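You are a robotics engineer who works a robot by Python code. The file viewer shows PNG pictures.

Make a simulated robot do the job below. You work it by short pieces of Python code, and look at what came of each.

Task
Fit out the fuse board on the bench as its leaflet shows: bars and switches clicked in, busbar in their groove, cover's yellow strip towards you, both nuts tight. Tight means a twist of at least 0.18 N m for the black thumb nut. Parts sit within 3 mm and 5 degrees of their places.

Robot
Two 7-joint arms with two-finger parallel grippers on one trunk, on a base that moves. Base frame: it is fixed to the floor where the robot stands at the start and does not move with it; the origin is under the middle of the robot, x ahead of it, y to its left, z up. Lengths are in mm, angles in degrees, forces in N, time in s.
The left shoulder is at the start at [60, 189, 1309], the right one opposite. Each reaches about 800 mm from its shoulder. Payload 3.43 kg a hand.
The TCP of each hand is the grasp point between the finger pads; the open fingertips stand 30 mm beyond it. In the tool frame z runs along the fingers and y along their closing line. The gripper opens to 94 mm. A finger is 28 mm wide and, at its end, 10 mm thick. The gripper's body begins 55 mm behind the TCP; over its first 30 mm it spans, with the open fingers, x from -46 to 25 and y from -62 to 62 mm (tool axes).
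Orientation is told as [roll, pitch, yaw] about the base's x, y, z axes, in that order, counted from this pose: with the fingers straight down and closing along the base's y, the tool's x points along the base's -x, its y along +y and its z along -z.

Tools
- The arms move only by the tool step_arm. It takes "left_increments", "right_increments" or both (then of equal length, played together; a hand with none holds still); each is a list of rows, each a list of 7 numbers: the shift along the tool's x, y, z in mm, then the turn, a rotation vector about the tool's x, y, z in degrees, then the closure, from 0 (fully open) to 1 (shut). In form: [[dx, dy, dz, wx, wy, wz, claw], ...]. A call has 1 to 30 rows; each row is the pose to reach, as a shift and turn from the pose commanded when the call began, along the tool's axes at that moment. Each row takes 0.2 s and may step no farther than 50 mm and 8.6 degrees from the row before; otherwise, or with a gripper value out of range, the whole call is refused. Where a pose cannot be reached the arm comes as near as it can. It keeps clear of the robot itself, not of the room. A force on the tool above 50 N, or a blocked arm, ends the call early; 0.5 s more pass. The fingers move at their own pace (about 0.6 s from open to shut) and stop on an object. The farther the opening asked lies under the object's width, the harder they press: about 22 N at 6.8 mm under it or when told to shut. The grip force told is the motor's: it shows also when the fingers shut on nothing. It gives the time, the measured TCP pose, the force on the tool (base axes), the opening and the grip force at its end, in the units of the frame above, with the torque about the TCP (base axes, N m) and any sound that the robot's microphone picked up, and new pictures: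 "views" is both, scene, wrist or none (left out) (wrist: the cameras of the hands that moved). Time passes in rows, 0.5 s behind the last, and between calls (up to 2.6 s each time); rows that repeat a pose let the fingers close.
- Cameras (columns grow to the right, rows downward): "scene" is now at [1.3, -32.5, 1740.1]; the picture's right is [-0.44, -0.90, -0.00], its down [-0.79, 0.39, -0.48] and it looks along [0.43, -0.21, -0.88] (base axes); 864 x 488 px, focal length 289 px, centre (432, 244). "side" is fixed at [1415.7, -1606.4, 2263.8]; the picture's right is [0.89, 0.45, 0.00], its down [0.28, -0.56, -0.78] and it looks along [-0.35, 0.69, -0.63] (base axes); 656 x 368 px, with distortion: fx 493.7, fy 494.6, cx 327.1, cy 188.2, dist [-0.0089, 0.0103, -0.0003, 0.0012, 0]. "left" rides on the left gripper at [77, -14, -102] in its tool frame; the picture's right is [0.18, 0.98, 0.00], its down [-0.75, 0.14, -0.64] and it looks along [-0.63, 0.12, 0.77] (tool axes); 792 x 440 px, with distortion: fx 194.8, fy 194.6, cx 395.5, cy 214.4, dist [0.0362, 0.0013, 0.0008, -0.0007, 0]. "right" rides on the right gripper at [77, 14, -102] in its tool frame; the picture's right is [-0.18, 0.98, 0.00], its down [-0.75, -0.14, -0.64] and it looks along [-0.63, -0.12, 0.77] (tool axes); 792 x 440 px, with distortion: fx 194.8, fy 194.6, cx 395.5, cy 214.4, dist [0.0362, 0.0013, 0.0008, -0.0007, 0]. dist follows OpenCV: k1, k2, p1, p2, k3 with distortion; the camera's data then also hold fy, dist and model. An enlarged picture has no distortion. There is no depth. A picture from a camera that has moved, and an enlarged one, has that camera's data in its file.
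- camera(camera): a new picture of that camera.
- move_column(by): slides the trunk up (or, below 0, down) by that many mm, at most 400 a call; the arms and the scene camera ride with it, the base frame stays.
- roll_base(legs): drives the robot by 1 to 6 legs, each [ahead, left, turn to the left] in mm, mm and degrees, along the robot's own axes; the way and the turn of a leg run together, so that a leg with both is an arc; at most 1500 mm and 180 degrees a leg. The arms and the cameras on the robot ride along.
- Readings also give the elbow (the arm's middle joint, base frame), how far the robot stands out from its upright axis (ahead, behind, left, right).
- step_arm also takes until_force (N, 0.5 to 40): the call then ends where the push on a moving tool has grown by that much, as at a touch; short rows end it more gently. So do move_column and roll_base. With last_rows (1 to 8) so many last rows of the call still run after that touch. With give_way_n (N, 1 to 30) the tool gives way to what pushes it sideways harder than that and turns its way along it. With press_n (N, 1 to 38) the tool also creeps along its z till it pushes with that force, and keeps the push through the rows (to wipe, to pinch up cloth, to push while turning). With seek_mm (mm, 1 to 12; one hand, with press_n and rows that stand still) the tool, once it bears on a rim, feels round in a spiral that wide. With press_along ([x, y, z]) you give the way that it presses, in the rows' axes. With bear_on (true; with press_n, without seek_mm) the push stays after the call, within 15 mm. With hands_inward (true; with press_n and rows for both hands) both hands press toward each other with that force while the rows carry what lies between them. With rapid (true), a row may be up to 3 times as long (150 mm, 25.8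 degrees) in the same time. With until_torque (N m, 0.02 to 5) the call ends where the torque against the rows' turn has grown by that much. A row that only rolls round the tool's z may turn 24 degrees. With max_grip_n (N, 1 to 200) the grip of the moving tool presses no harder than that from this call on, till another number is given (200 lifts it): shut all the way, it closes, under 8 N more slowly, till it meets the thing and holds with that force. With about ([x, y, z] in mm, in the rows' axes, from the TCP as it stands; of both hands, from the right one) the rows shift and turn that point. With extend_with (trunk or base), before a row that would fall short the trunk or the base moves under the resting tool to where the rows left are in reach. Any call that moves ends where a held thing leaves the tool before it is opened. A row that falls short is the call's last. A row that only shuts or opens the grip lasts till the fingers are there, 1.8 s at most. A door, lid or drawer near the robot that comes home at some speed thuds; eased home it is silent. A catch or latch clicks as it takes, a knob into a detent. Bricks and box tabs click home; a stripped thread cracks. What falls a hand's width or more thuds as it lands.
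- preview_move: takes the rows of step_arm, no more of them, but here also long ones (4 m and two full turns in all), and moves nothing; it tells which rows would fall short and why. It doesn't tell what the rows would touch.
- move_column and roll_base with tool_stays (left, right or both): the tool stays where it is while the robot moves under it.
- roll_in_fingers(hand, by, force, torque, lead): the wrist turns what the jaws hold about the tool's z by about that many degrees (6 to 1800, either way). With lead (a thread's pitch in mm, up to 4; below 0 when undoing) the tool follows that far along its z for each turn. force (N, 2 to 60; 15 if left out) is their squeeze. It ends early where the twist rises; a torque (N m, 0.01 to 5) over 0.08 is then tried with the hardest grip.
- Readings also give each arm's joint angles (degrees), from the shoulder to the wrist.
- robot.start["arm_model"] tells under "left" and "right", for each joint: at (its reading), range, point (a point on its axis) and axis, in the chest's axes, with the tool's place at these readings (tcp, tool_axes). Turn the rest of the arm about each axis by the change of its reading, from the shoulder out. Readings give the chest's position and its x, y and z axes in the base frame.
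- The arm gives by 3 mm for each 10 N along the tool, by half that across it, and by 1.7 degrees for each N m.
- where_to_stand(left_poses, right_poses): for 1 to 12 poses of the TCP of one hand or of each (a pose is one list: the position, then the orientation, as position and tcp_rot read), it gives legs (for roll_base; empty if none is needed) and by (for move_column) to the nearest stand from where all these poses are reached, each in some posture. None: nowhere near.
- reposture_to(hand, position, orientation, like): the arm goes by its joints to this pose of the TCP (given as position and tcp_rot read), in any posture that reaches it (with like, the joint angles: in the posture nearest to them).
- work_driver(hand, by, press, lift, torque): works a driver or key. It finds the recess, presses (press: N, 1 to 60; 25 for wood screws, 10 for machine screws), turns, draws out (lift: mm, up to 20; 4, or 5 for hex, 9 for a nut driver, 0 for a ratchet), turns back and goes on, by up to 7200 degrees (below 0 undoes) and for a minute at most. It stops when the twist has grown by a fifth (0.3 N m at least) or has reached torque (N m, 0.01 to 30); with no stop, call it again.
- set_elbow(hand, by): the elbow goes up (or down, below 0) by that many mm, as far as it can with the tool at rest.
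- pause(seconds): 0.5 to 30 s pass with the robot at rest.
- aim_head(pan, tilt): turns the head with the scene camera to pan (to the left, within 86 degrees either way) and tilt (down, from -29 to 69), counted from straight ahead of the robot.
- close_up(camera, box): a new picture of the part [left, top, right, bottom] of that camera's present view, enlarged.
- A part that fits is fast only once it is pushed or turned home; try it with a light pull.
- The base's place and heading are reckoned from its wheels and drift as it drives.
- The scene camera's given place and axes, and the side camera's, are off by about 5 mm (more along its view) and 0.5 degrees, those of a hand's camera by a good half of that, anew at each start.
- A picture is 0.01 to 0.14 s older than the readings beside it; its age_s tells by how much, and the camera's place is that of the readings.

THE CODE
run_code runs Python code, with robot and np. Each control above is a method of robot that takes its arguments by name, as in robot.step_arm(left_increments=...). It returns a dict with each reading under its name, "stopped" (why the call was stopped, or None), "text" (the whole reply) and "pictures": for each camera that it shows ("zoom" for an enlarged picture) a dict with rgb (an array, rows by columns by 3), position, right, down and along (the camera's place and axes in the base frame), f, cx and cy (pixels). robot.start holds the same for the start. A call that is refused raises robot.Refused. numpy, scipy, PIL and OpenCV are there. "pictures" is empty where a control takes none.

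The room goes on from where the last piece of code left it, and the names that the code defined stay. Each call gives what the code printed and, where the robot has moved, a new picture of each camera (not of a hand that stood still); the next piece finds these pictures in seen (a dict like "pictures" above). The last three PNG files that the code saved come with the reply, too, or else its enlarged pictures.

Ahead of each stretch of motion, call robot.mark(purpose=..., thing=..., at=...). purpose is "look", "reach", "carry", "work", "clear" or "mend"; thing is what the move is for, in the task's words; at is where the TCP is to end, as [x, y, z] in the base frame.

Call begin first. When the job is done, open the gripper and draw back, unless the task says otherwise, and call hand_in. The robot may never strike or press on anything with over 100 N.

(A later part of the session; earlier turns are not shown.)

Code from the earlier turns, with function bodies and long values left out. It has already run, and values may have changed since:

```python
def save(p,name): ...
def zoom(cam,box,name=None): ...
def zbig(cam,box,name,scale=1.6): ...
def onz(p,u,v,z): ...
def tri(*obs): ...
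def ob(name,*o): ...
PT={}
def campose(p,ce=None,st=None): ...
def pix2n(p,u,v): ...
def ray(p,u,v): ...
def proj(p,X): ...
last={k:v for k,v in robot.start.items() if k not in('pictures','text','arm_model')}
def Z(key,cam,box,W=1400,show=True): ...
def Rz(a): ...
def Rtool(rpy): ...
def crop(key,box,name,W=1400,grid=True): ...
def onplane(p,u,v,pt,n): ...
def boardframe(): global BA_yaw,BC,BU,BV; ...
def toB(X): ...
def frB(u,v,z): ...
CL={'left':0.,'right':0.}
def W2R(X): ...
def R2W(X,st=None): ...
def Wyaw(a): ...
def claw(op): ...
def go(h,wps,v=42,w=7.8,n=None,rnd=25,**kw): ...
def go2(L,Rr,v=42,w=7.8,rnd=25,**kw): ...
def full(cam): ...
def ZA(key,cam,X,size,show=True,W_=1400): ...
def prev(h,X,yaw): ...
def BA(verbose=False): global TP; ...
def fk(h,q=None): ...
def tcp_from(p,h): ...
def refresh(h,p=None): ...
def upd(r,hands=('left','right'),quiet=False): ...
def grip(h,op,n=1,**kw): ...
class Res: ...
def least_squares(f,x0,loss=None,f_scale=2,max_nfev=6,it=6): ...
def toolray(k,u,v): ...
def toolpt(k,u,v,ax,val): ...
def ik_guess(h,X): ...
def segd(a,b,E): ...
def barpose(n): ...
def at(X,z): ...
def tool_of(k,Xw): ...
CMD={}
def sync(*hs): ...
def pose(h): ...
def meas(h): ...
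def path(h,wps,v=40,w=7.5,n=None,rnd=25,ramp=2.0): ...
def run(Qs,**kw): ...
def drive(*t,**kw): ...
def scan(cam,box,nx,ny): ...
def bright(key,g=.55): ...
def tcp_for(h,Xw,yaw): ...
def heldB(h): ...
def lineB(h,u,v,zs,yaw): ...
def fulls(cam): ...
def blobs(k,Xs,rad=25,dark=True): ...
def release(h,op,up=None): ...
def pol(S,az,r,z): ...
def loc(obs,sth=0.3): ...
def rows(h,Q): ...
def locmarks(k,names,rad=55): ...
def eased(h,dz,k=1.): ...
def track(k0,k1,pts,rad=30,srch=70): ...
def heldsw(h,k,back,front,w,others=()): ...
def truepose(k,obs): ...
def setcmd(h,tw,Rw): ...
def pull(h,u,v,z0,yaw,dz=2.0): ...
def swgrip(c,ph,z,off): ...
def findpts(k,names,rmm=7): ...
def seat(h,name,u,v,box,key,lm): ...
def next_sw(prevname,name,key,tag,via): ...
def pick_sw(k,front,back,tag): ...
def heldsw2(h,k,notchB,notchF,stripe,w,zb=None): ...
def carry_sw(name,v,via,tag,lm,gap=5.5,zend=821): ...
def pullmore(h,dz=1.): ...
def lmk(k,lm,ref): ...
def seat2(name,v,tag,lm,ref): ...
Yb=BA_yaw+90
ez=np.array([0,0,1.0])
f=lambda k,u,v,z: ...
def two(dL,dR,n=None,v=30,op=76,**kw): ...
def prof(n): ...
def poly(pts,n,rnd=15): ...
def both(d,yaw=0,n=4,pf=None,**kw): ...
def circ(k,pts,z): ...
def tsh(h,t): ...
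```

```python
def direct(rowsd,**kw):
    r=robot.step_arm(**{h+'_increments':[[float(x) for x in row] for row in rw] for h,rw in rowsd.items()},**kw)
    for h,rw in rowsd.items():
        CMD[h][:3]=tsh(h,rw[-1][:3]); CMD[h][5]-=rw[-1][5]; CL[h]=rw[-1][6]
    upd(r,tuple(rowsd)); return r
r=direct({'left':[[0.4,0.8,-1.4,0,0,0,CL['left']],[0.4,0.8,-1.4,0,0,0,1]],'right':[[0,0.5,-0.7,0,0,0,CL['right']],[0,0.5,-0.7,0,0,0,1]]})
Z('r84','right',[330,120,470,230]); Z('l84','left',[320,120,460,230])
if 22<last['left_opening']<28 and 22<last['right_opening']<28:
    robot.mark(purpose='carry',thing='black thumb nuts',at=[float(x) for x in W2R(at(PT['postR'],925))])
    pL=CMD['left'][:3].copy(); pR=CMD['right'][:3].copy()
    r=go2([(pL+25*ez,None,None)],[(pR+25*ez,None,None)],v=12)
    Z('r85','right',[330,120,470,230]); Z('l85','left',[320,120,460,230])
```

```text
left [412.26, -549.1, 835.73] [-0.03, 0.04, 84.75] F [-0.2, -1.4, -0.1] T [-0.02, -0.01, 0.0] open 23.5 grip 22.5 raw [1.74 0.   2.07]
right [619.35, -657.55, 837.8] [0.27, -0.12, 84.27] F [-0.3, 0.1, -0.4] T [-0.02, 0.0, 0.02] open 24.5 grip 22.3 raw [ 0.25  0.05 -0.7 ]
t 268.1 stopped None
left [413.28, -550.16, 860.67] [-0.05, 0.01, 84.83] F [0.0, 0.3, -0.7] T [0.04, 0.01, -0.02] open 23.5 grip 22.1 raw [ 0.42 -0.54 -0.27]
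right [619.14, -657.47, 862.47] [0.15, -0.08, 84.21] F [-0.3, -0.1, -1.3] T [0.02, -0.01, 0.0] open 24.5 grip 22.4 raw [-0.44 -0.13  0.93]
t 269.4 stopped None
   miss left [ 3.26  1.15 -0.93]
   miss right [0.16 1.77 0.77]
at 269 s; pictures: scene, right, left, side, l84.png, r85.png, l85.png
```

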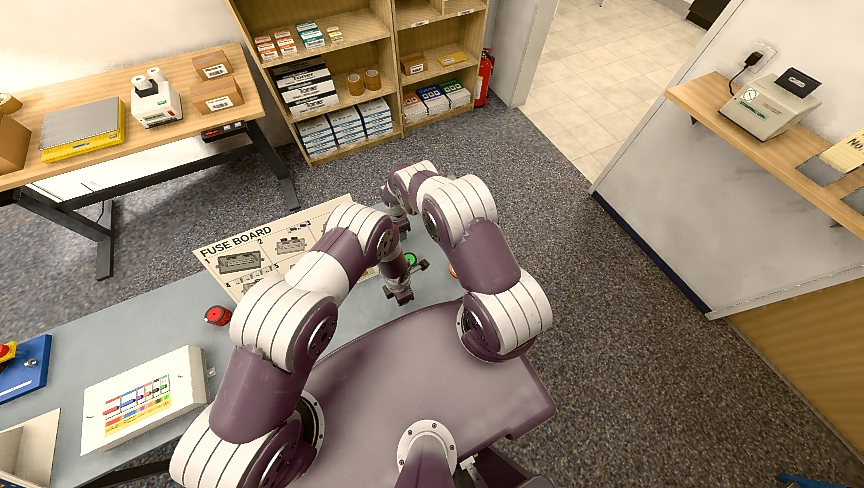

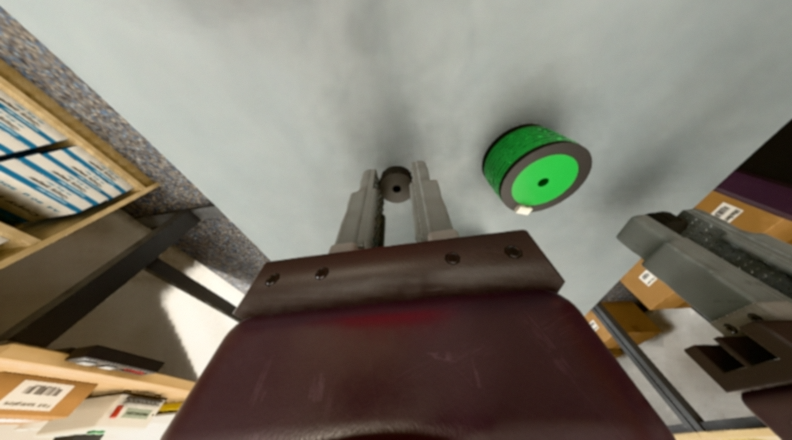

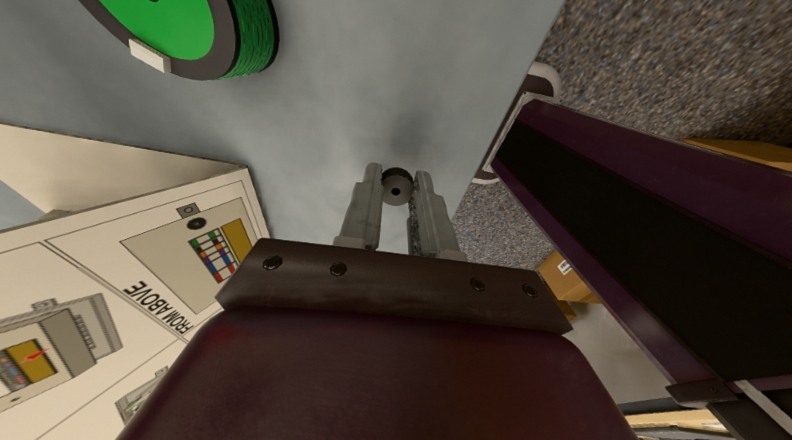

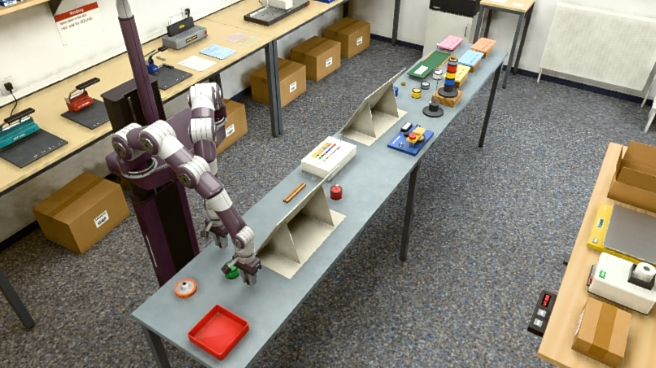

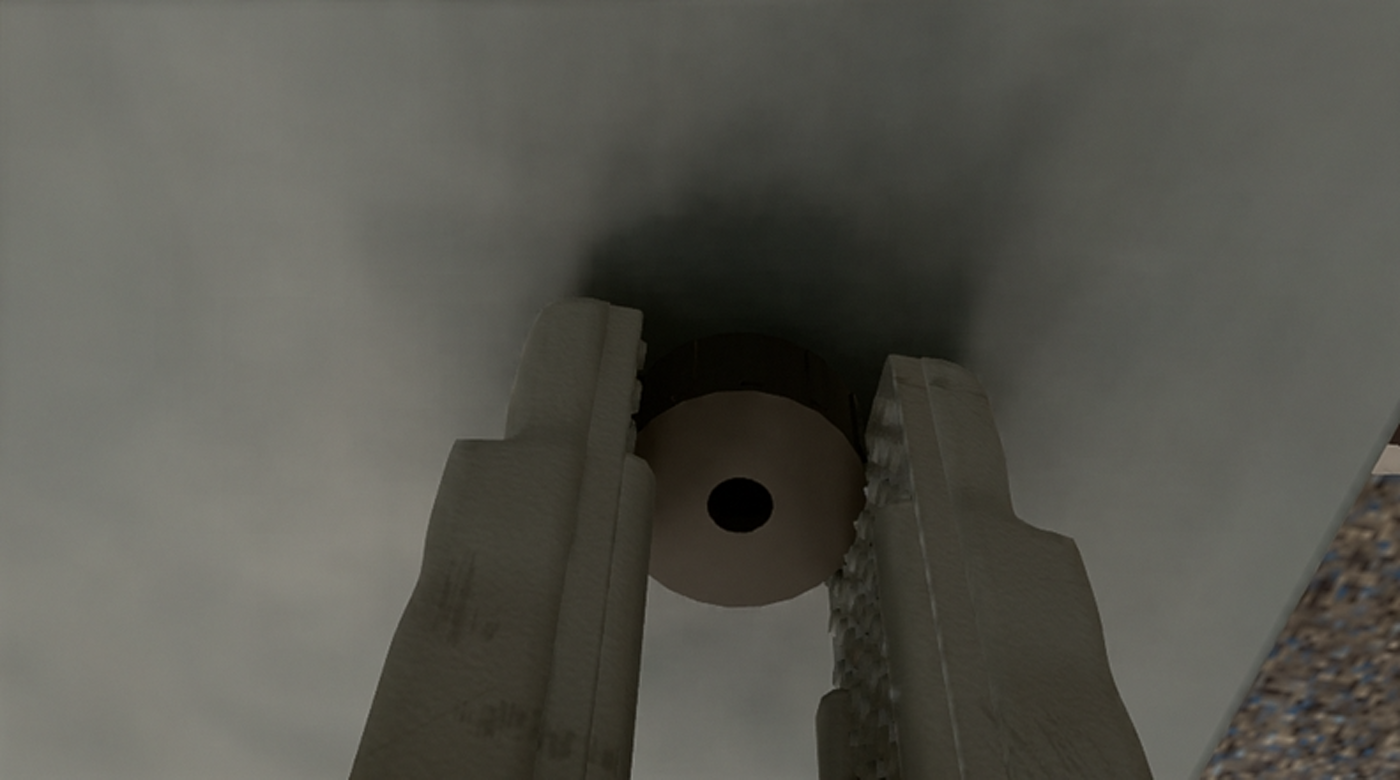

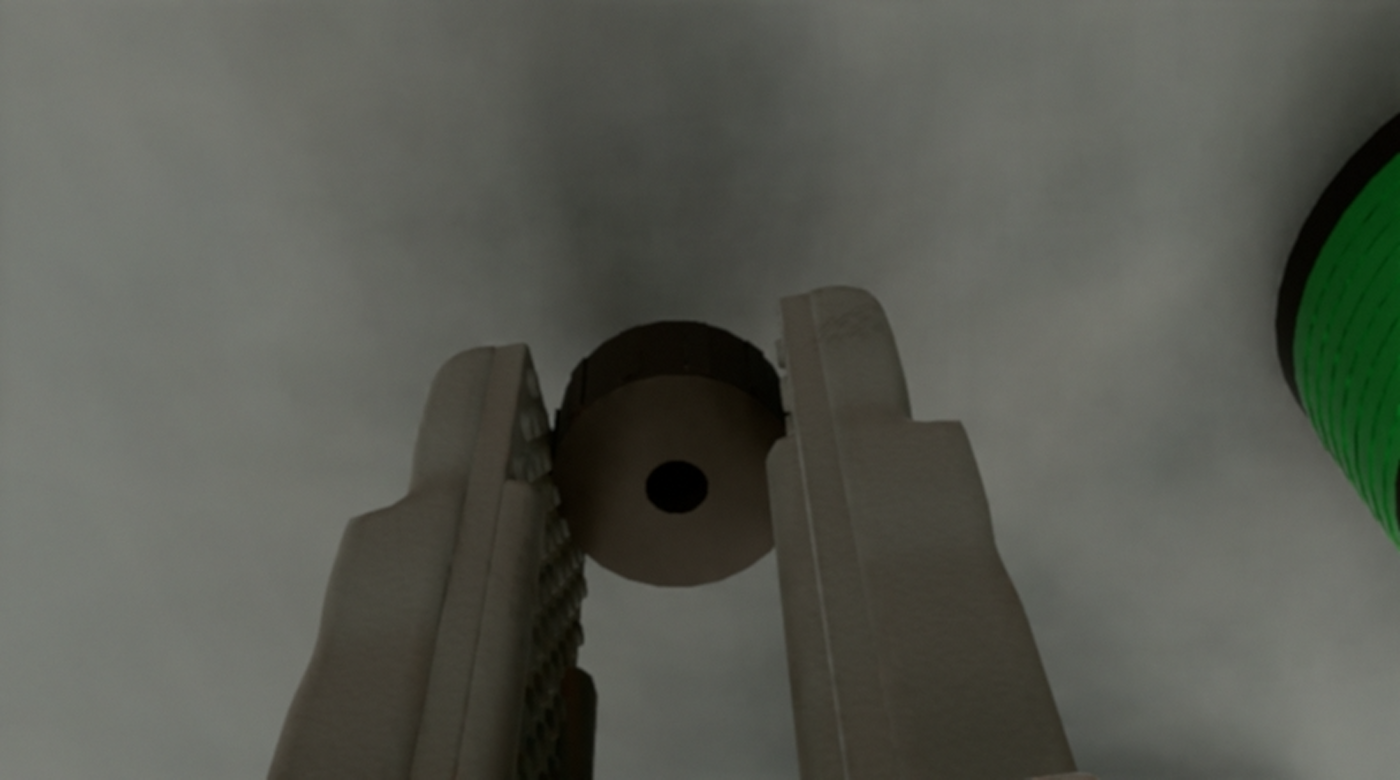

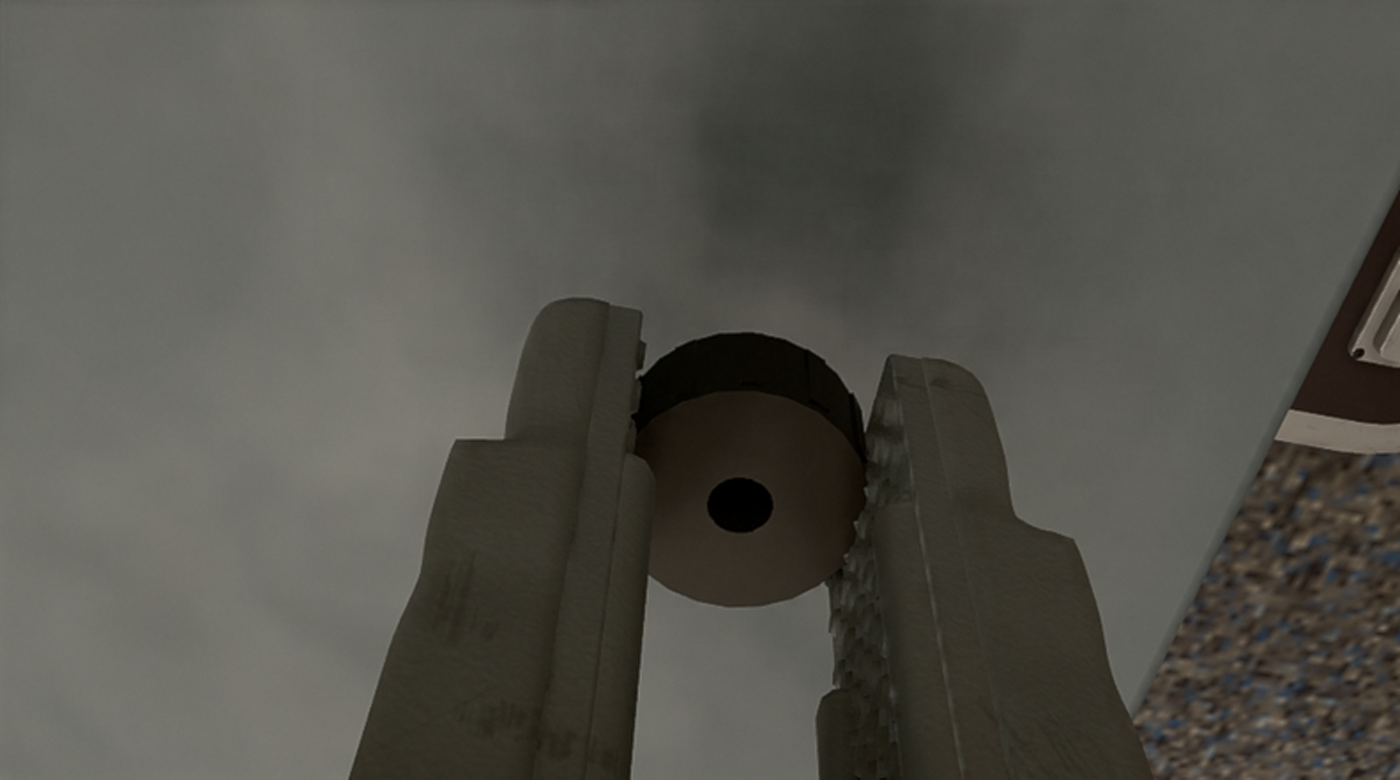

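```python
pL=CMD['left'][:3].copy(); pR=CMD['right'][:3].copy()
eL=W2R(np.array([493,-324,960.])); eR=W2R(np.array([497,-571,950.]))
r=go2([(pL+np.array([20,50,60]),Yb,None),(eL,Yb,None)],[(pR+np.array([-25,0,75]),Yb,None),(eR,Yb,None)],v=34)
r=drive((150,175,-5.6))
ZA('s86','scene',frB(0,0,875),400)
Z('r86','right',[330,120,470,230])
```

```text
left [495.74, -312.48, 958.56] [-0.05, 0.09, 84.7] F [0.7, -0.3, -0.4] T [0.01, -0.02, -0.01] open 23.5 grip 22.1 raw [-0.64  0.08  1.34]
right [497.69, -558.94, 948.47] [0.35, 0.04, 84.2] F [-0.3, -0.4, -0.1] T [-0.02, 0.0, -0.02] open 24.5 grip 21.9 raw [1.31 1.04 0.73]
t 272.6 stopped None
   miss left [ 2.51  1.82 -1.44]
   miss right [-0.21  2.35 -1.53]
left [513.32, 299.11, 957.62] [0.25, 0.33, 84.96] F [0.0, 0.3, -0.6] T [-0.01, 0.03, -0.01] open 23.5 grip 21.6 raw [ 0.48 -0.41  0.98]
right [519.31, 52.99, 948.97] [0.22, 0.05, 84.43] F [-0.2, 0.6, 0.1] T [-0.03, 0.02, -0.01] open 24.5 grip 21.7 raw [-0.51  0.71  0.43]
t 276.6 stopped None
at 277 s; pictures: scene, right, left, side, s86.png, r86.png
```

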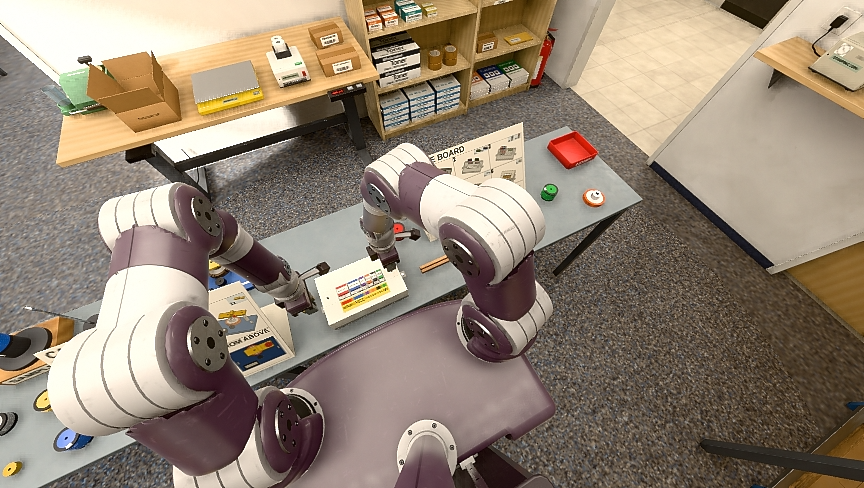

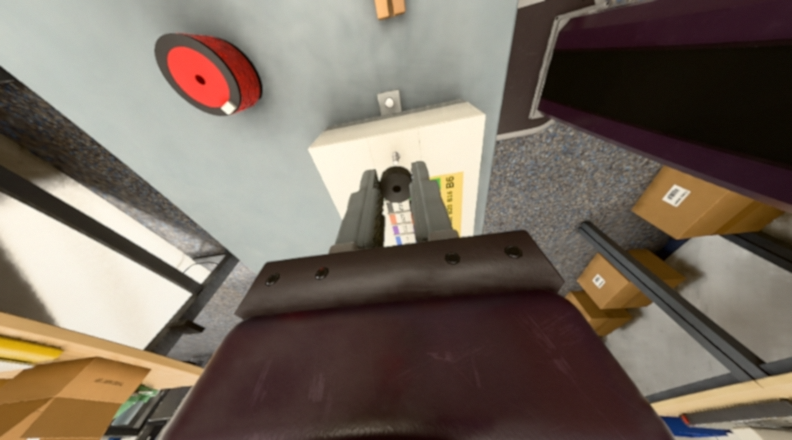

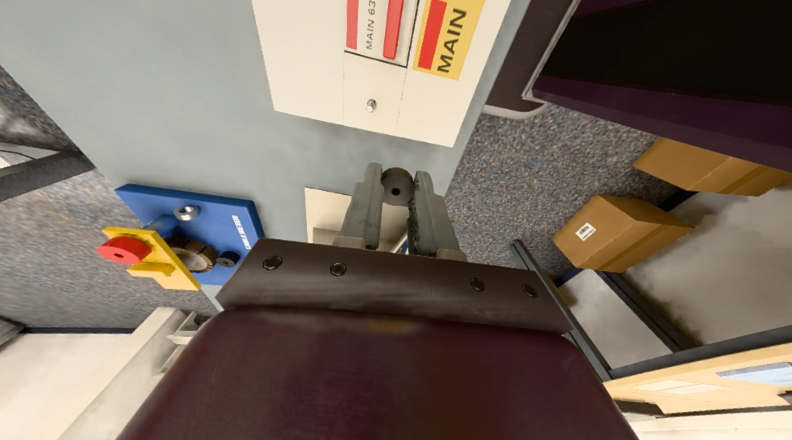

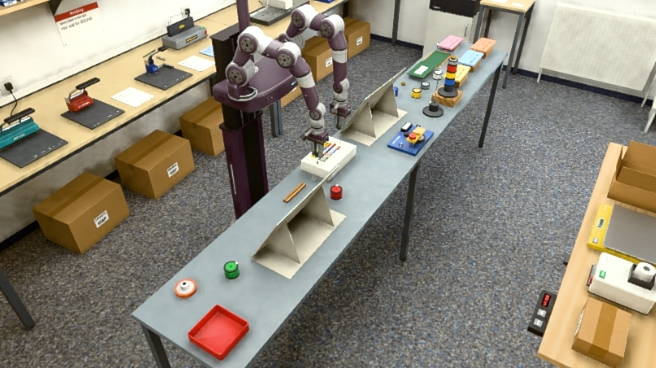

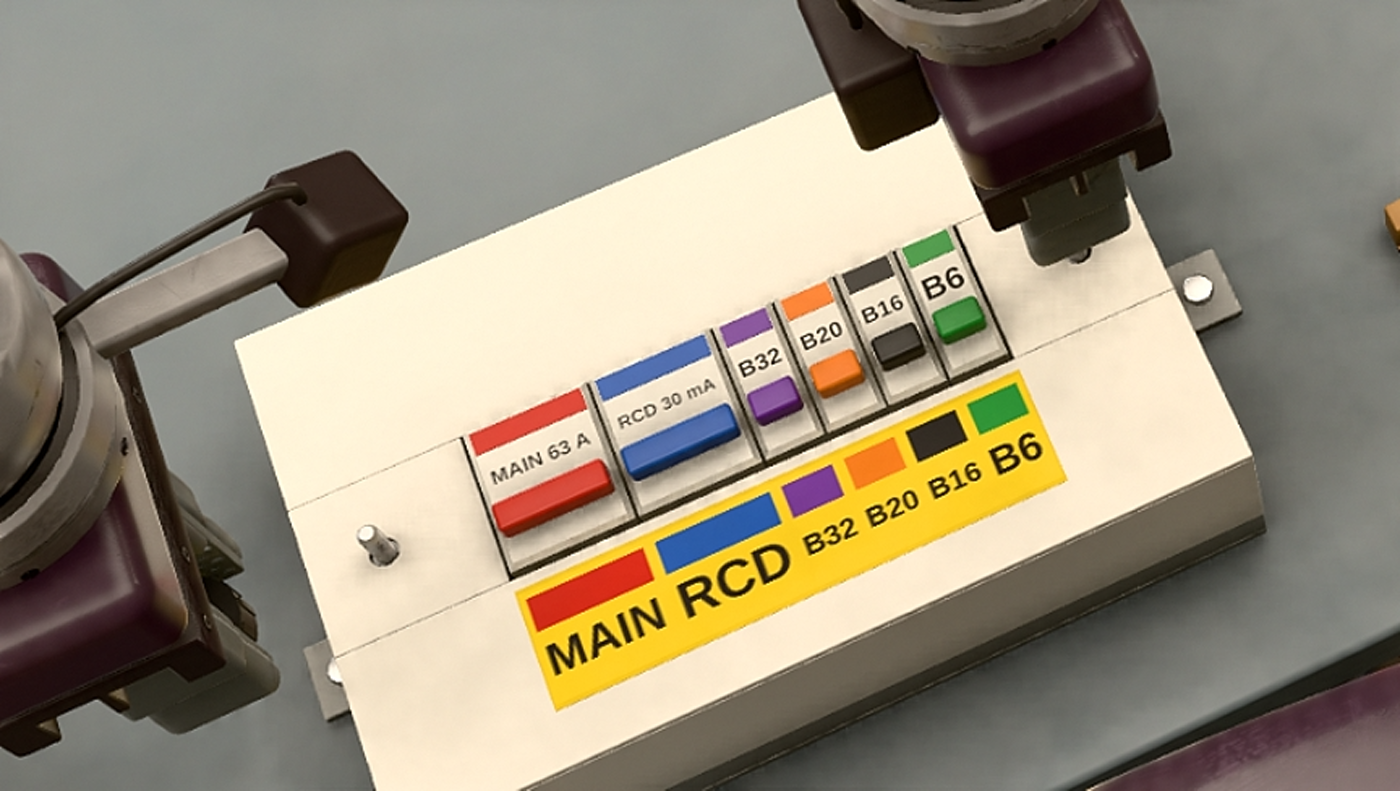

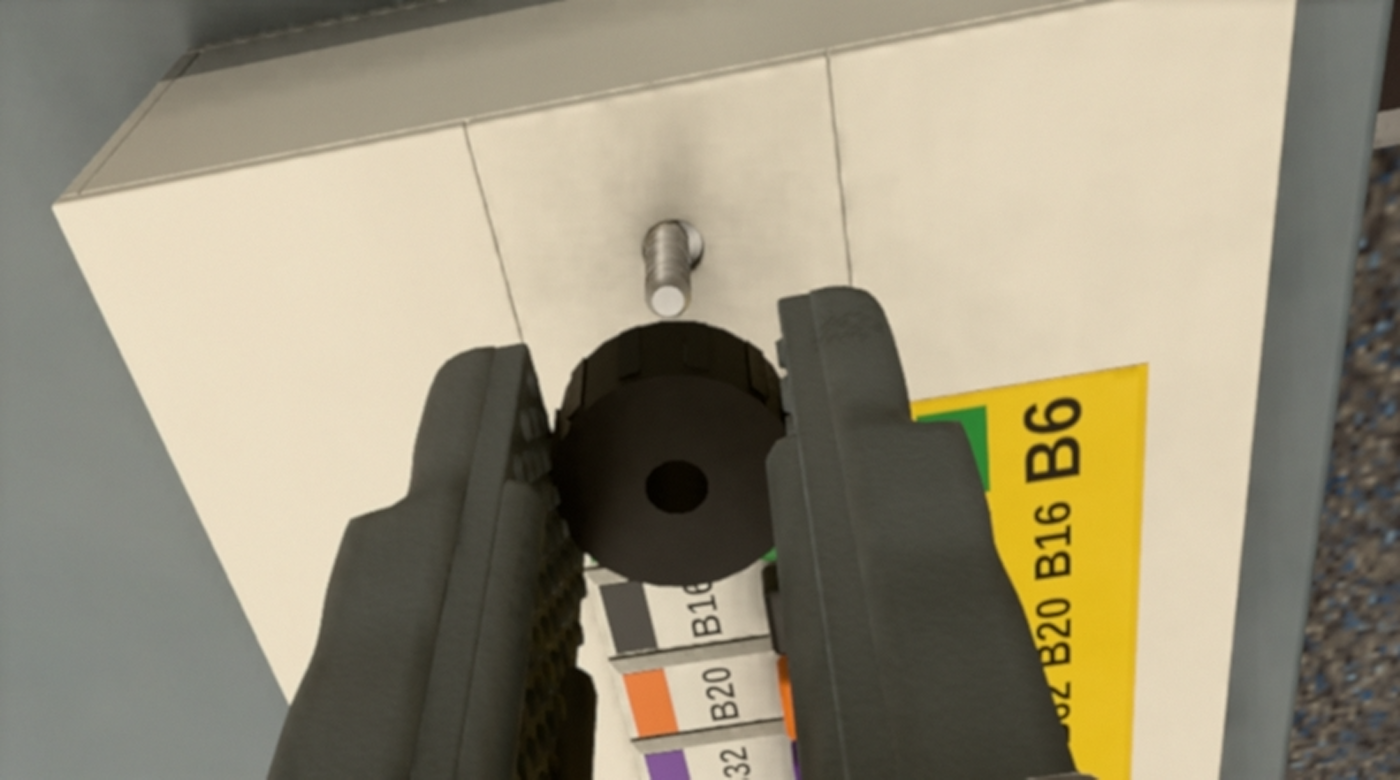

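```python
loc([('postL','s86',367,533),('earR','s86',1198,289),('botFR','s86',1266,531)])
refresh('left'); refresh('right')
def feat(k,uvs,zt): return np.array([toolpt(k,u,v,2,zt) for u,v in uvs])
zt=949.2-872.5
FR=feat('r86',[(52,207),(465,123),(828,53),(1148,363)],zt); print(FR)
ST=toolpt('r86',667,300,2,zt-15.8); print('stud',ST,'hole',toolpt('r86',673,246,2,zt))
NR=toolpt('r86',676.5,486.5,2,18.7); print('nut',NR)
print(last['right_tcp_rot'],CMD['right'],last["right joints allow a turn about the tool's z of"])
dz=ST[2]-(NR[2]+16)-4
tgt=tsh('right',[ST[0]-NR[0],ST[1]-NR[1],dz]); print(tgt)
r=go('right',[(tgt,Yb,None)],v=8)
Z('r87','right',[330,120,470,230]); ZA('d87','side',at(PT['postR'],895),110)
```

```text
drift [ 6.95  0.84 -0.06] shift at points [ 6.14 10.06] max res 0.10279286456658454
[[ 22.12 -79.64  76.7 ]
 [ 22.73 -22.77  76.7 ]
 [ 22.78  23.76  76.7 ]
 [-27.71  64.32  76.7 ]]
stud [ 1.58 -0.46 60.9 ] hole [ 1.84  0.44 76.7 ]
nut [ 0.46  0.29 18.7 ]
[0.22, 0.05, 84.43] [519.31  52.99 948.97   0.22   0.05  84.43] [240.0, -100.0]
[519.86  51.79 926.77]
right [519.74, 49.94, 928.22] [0.07, -0.02, 84.54] F [0.3, -0.3, -0.3] T [-0.01, 0.0, 0.01] open 24.5 grip 22.2 raw [ 0.86  1.26 -0.72]
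t 278.0 stopped None
   miss right [-0.12 -1.85  1.45]
at 278 s; pictures: scene, right, side, r87.png, d87.png
```

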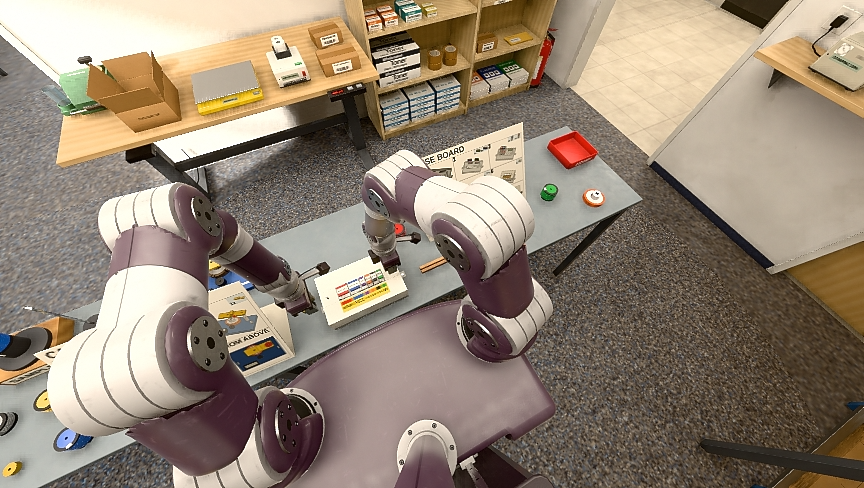

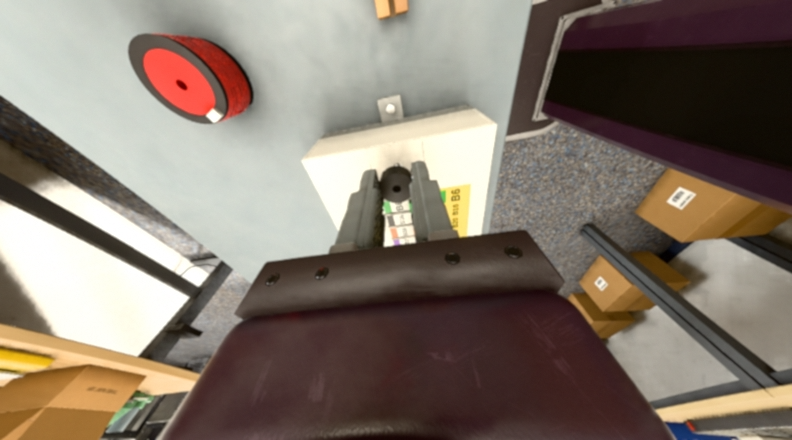

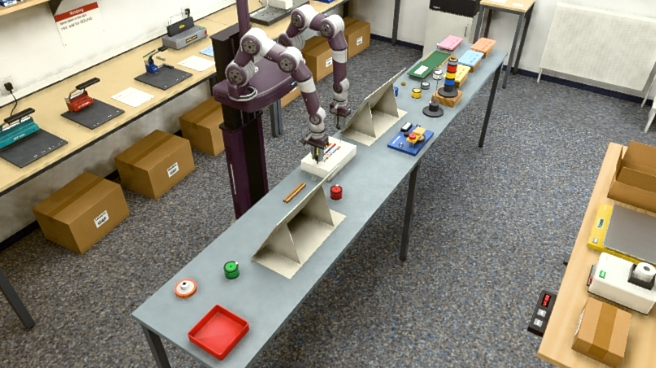

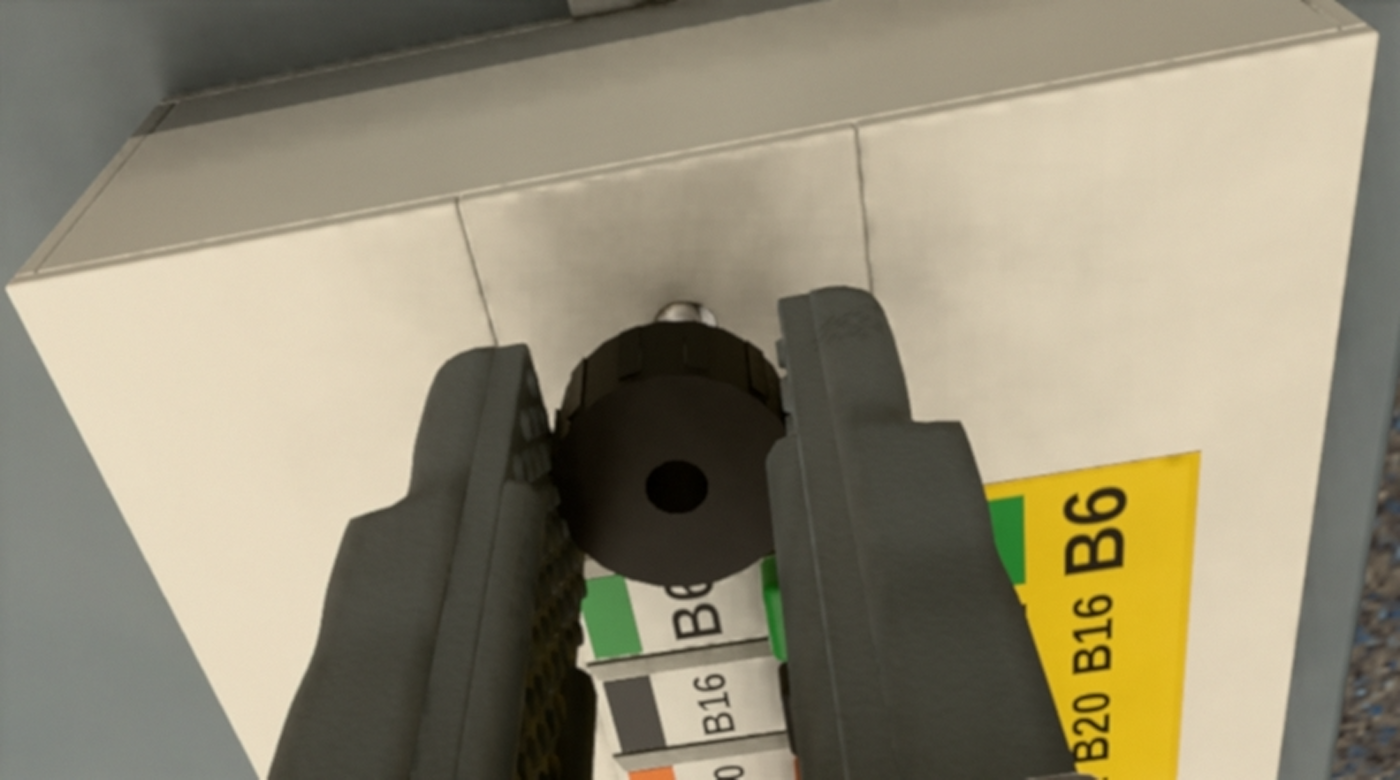

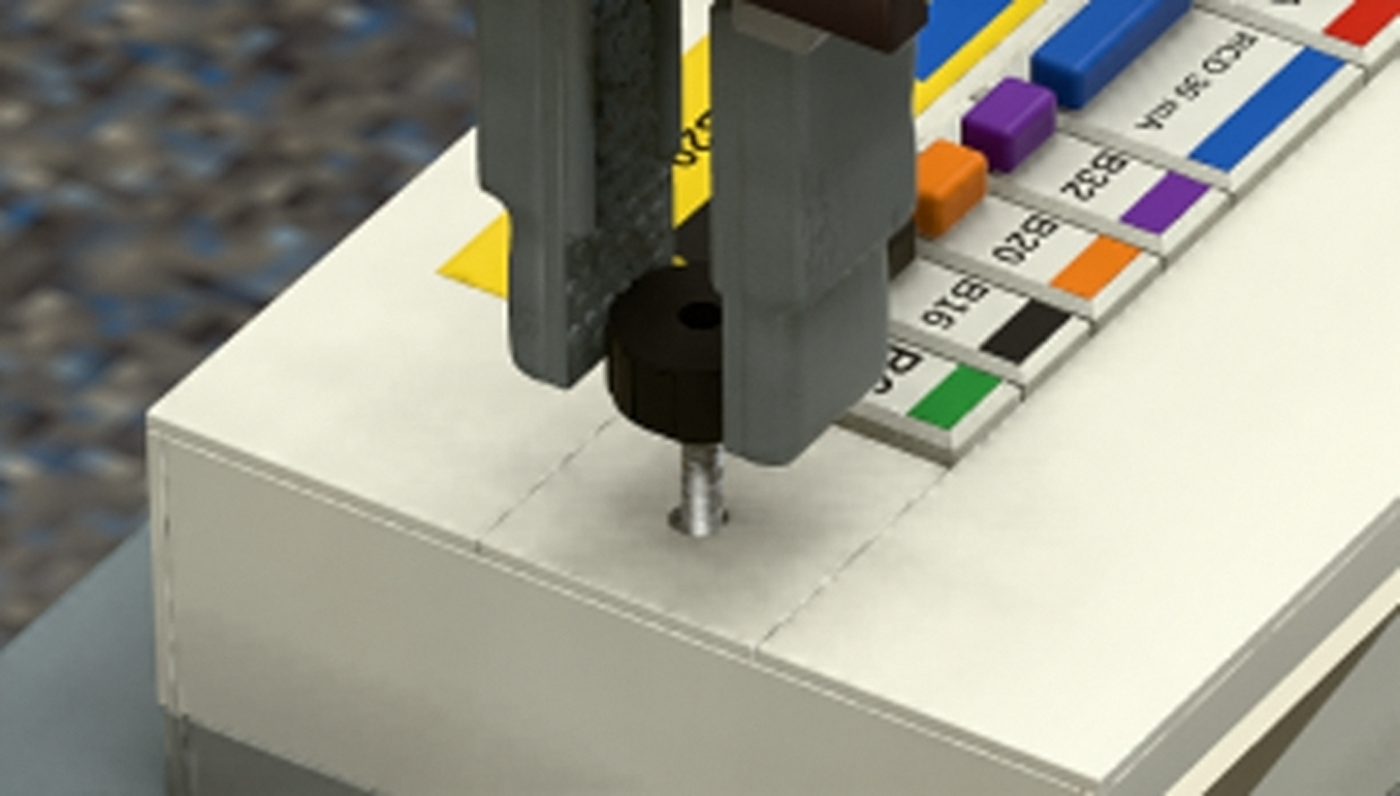

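```python
def fitstud(k,uvs,F0,S0,zs):
    best=None
    for z in zs:
        F=feat(k,uvs,z)[:,:2]; A=F0[:,:2]-F0[:,:2].mean(0); B=F-F.mean(0)
        th=np.arctan2((A[:,0]*B[:,1]-A[:,1]*B[:,0]).sum(),(A*B).sum()); Rm=np.array([[np.cos(th),-np.sin(th)],[np.sin(th),np.cos(th)]])
        e=np.sqrt(((A@Rm.T-B)**2).sum(1).mean()); S=Rm@(S0[:2]-F0[:,:2].mean(0))+F.mean(0)
        if best is None or e<best[0]: best=(e,z,np.degrees(th),S)
    return best
uv=[(6,288),(456,199),(855,125),(1201,451)]
b=fitstud('r87',uv,FR,ST,np.arange(50,60,0.05)); print(b,NR)
c=feat('r87',[(6,288),(1378,33)],b[1]); print(c,np.linalg.norm(c[0]-c[1]))
ztop=872.5+b[1]-18.7
print('side: nut',f('d87',701,315,ztop),'stud base',f('d87',704,520,872.5),'hole',f('d87',699,518,872.5),ztop)
```

```text
(np.float64(0.1261922978210133), np.float64(54.849999999999724), np.float64(-0.021827317836070597), array([-0.06,  0.6 ])) [ 0.46  0.29 18.7 ]
[[ 20.47 -78.49  54.85]
 [ 20.63  81.13  54.85]] 159.620581687358
side: nut [  -0.2  -103.89] stud base [  -0.82 -103.04] hole [  -1.68 -103.02] 908.6499999999996
at 278 s; pictures: none, as the robot has not moved
```

```python
z0=last['right_position'][2]
rw=[[-0.4,0.25,z,0,0,0,1] for z in (1.5,3,4.2,5.4,6.6,7.8,9,10.2,11.4,12.6,13.8)]
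r=robot.step_arm(right_increments=rw,until_force=3); upd(r,('right',)); sync('right')
Z('r88','right',[320,110,480,235]); ZA('d88','side',at(PT['postR'],895),110)
```

```text
right [518.26, 51.02, 914.04] [0.23, 0.0, 84.54] F [-0.4, 0.4, 0.1] T [0.0, -0.01, 0.01] open 24.5 grip 22.1 raw [1.04 1.08 0.26]
t 280.4 stopped None
at 280 s; pictures: scene, right, side, r88.png, d88.png
```

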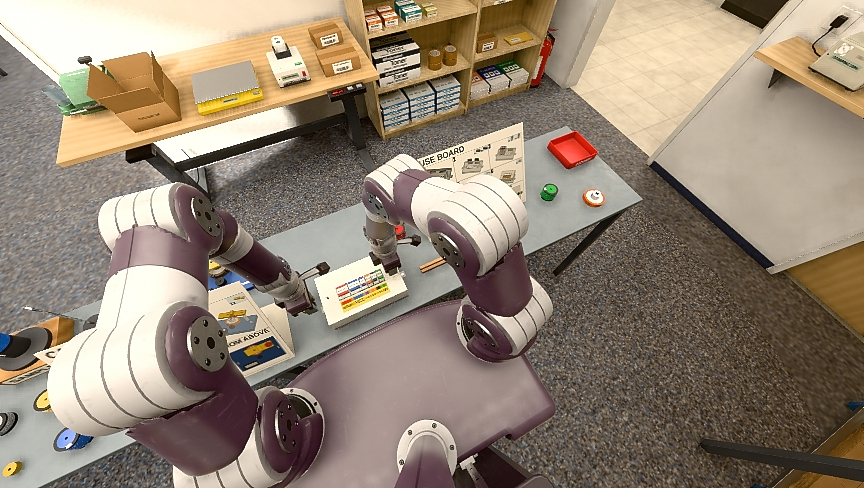

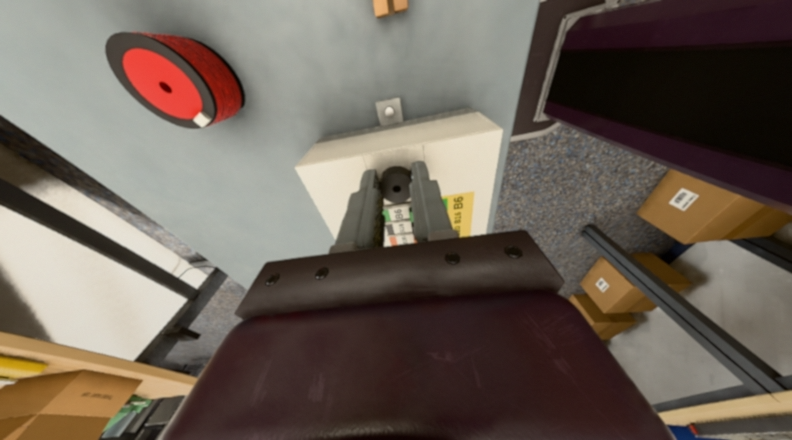

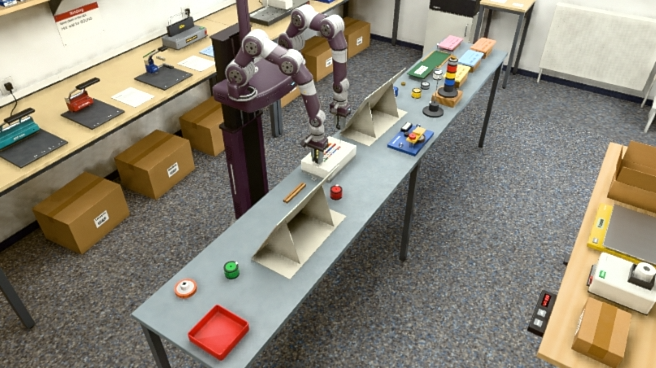

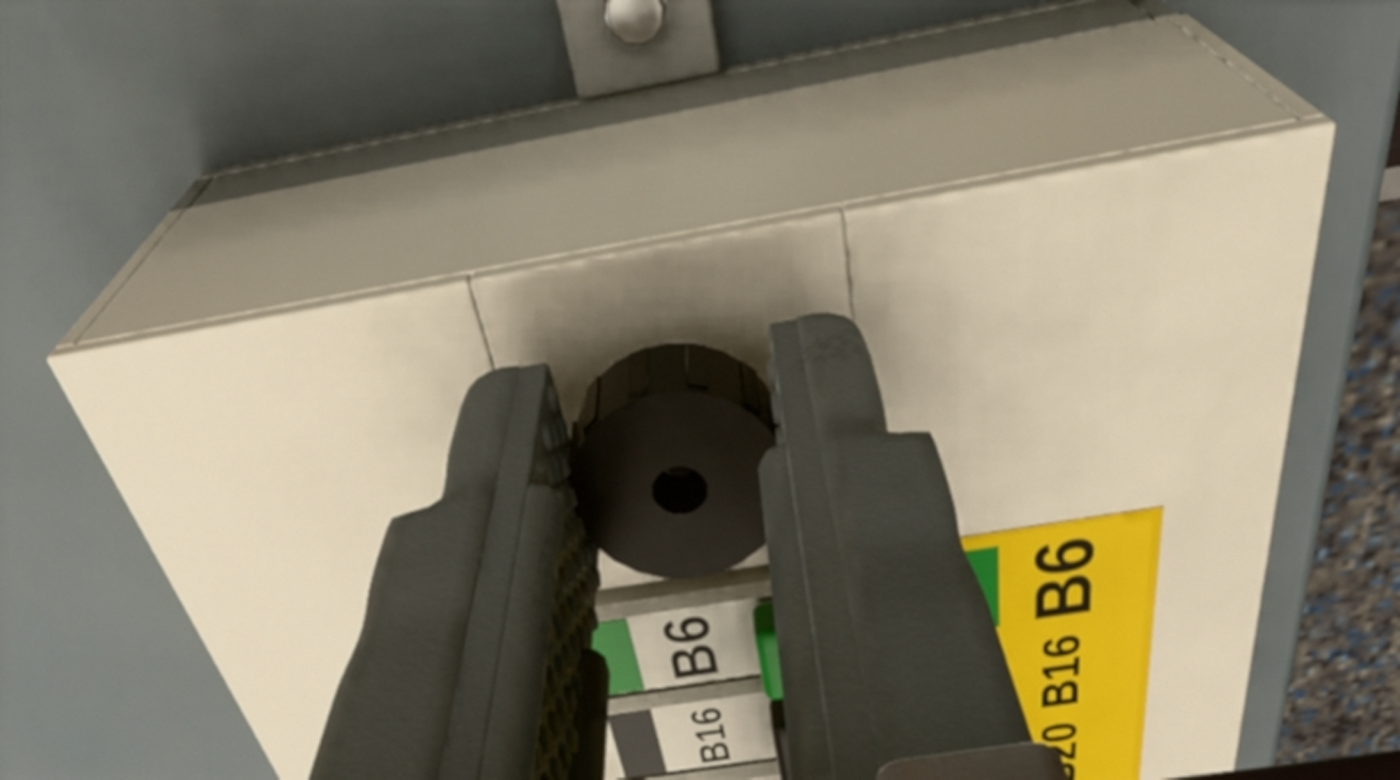

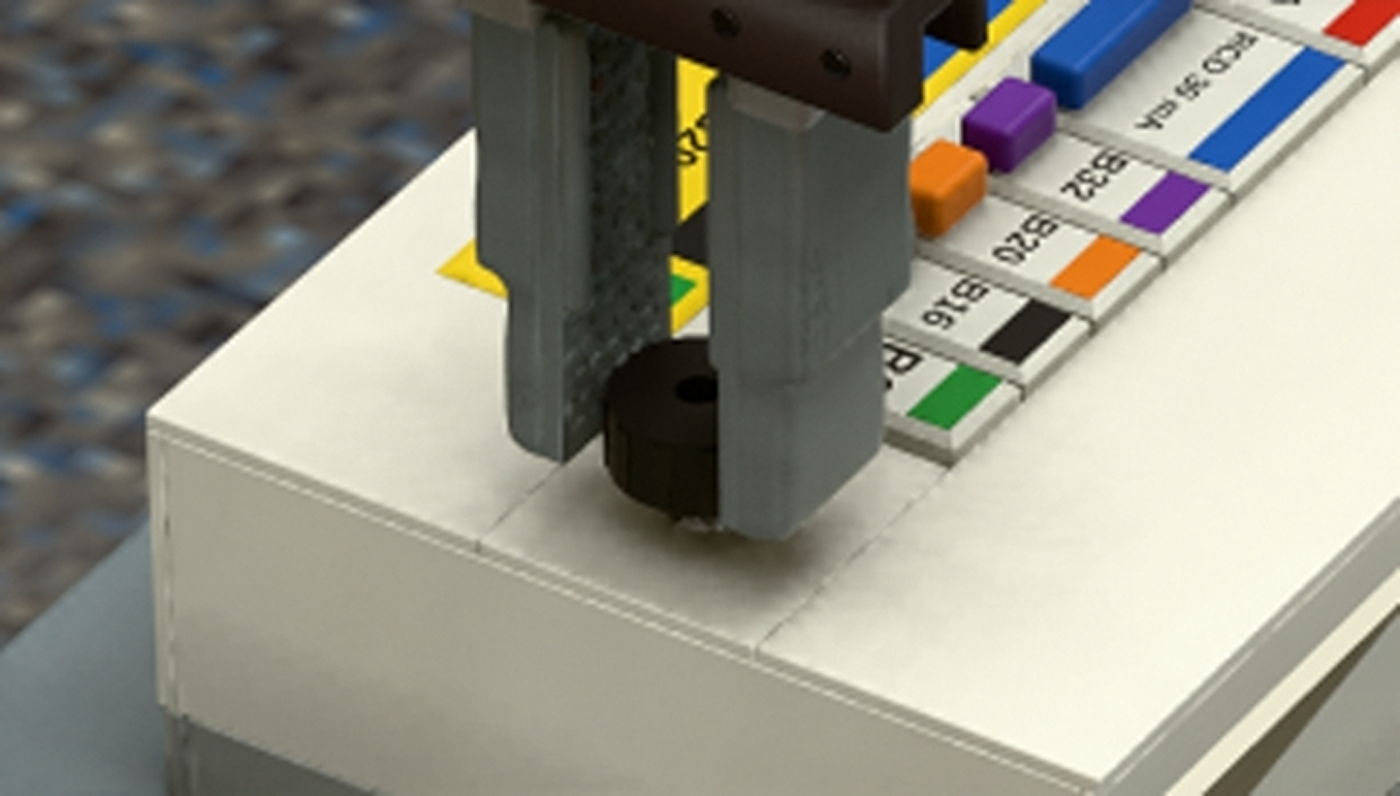

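```python
print(fitstud('r88',[(47,358),(468,275),(842,208),(1163,506)],FR,ST,np.arange(35,46,0.05)))
rw=[[0,0,z,0,0,0,1] for z in np.arange(1,9)*0.95]
r=robot.step_arm(right_increments=rw,until_force=3); upd(r,('right',)); sync('right')
print(r.get('heard'))
Z('r89','right',[320,110,480,235]); ZA('d89','side',at(PT['postR'],895),110)
```

```text
(np.float64(0.1385110968621153), np.float64(42.0499999999996), np.float64(-0.003012586701368896), array([ 0.03, -0.11]))
  > stopped in row 3 (right hand): the force on the tool changed by as much as was asked; the commanded pose now lies on the row's line, as far along as the tool got
right [518.85, 49.94, 911.74] [0.19, -0.07, 84.54] F [1.0, 0.9, -0.9] T [0.03, -0.03, 0.0] open 24.5 grip 21.9 raw [-1.05  2.76  0.26]
t 281.6 stopped stopped in row 3 (right hand): the force on the tool changed by as much as was asked; the commanded pose now lies on the row's line, as far along as the tool got
None
at 282 s; pictures: scene, side, r89.png, d89.png
```

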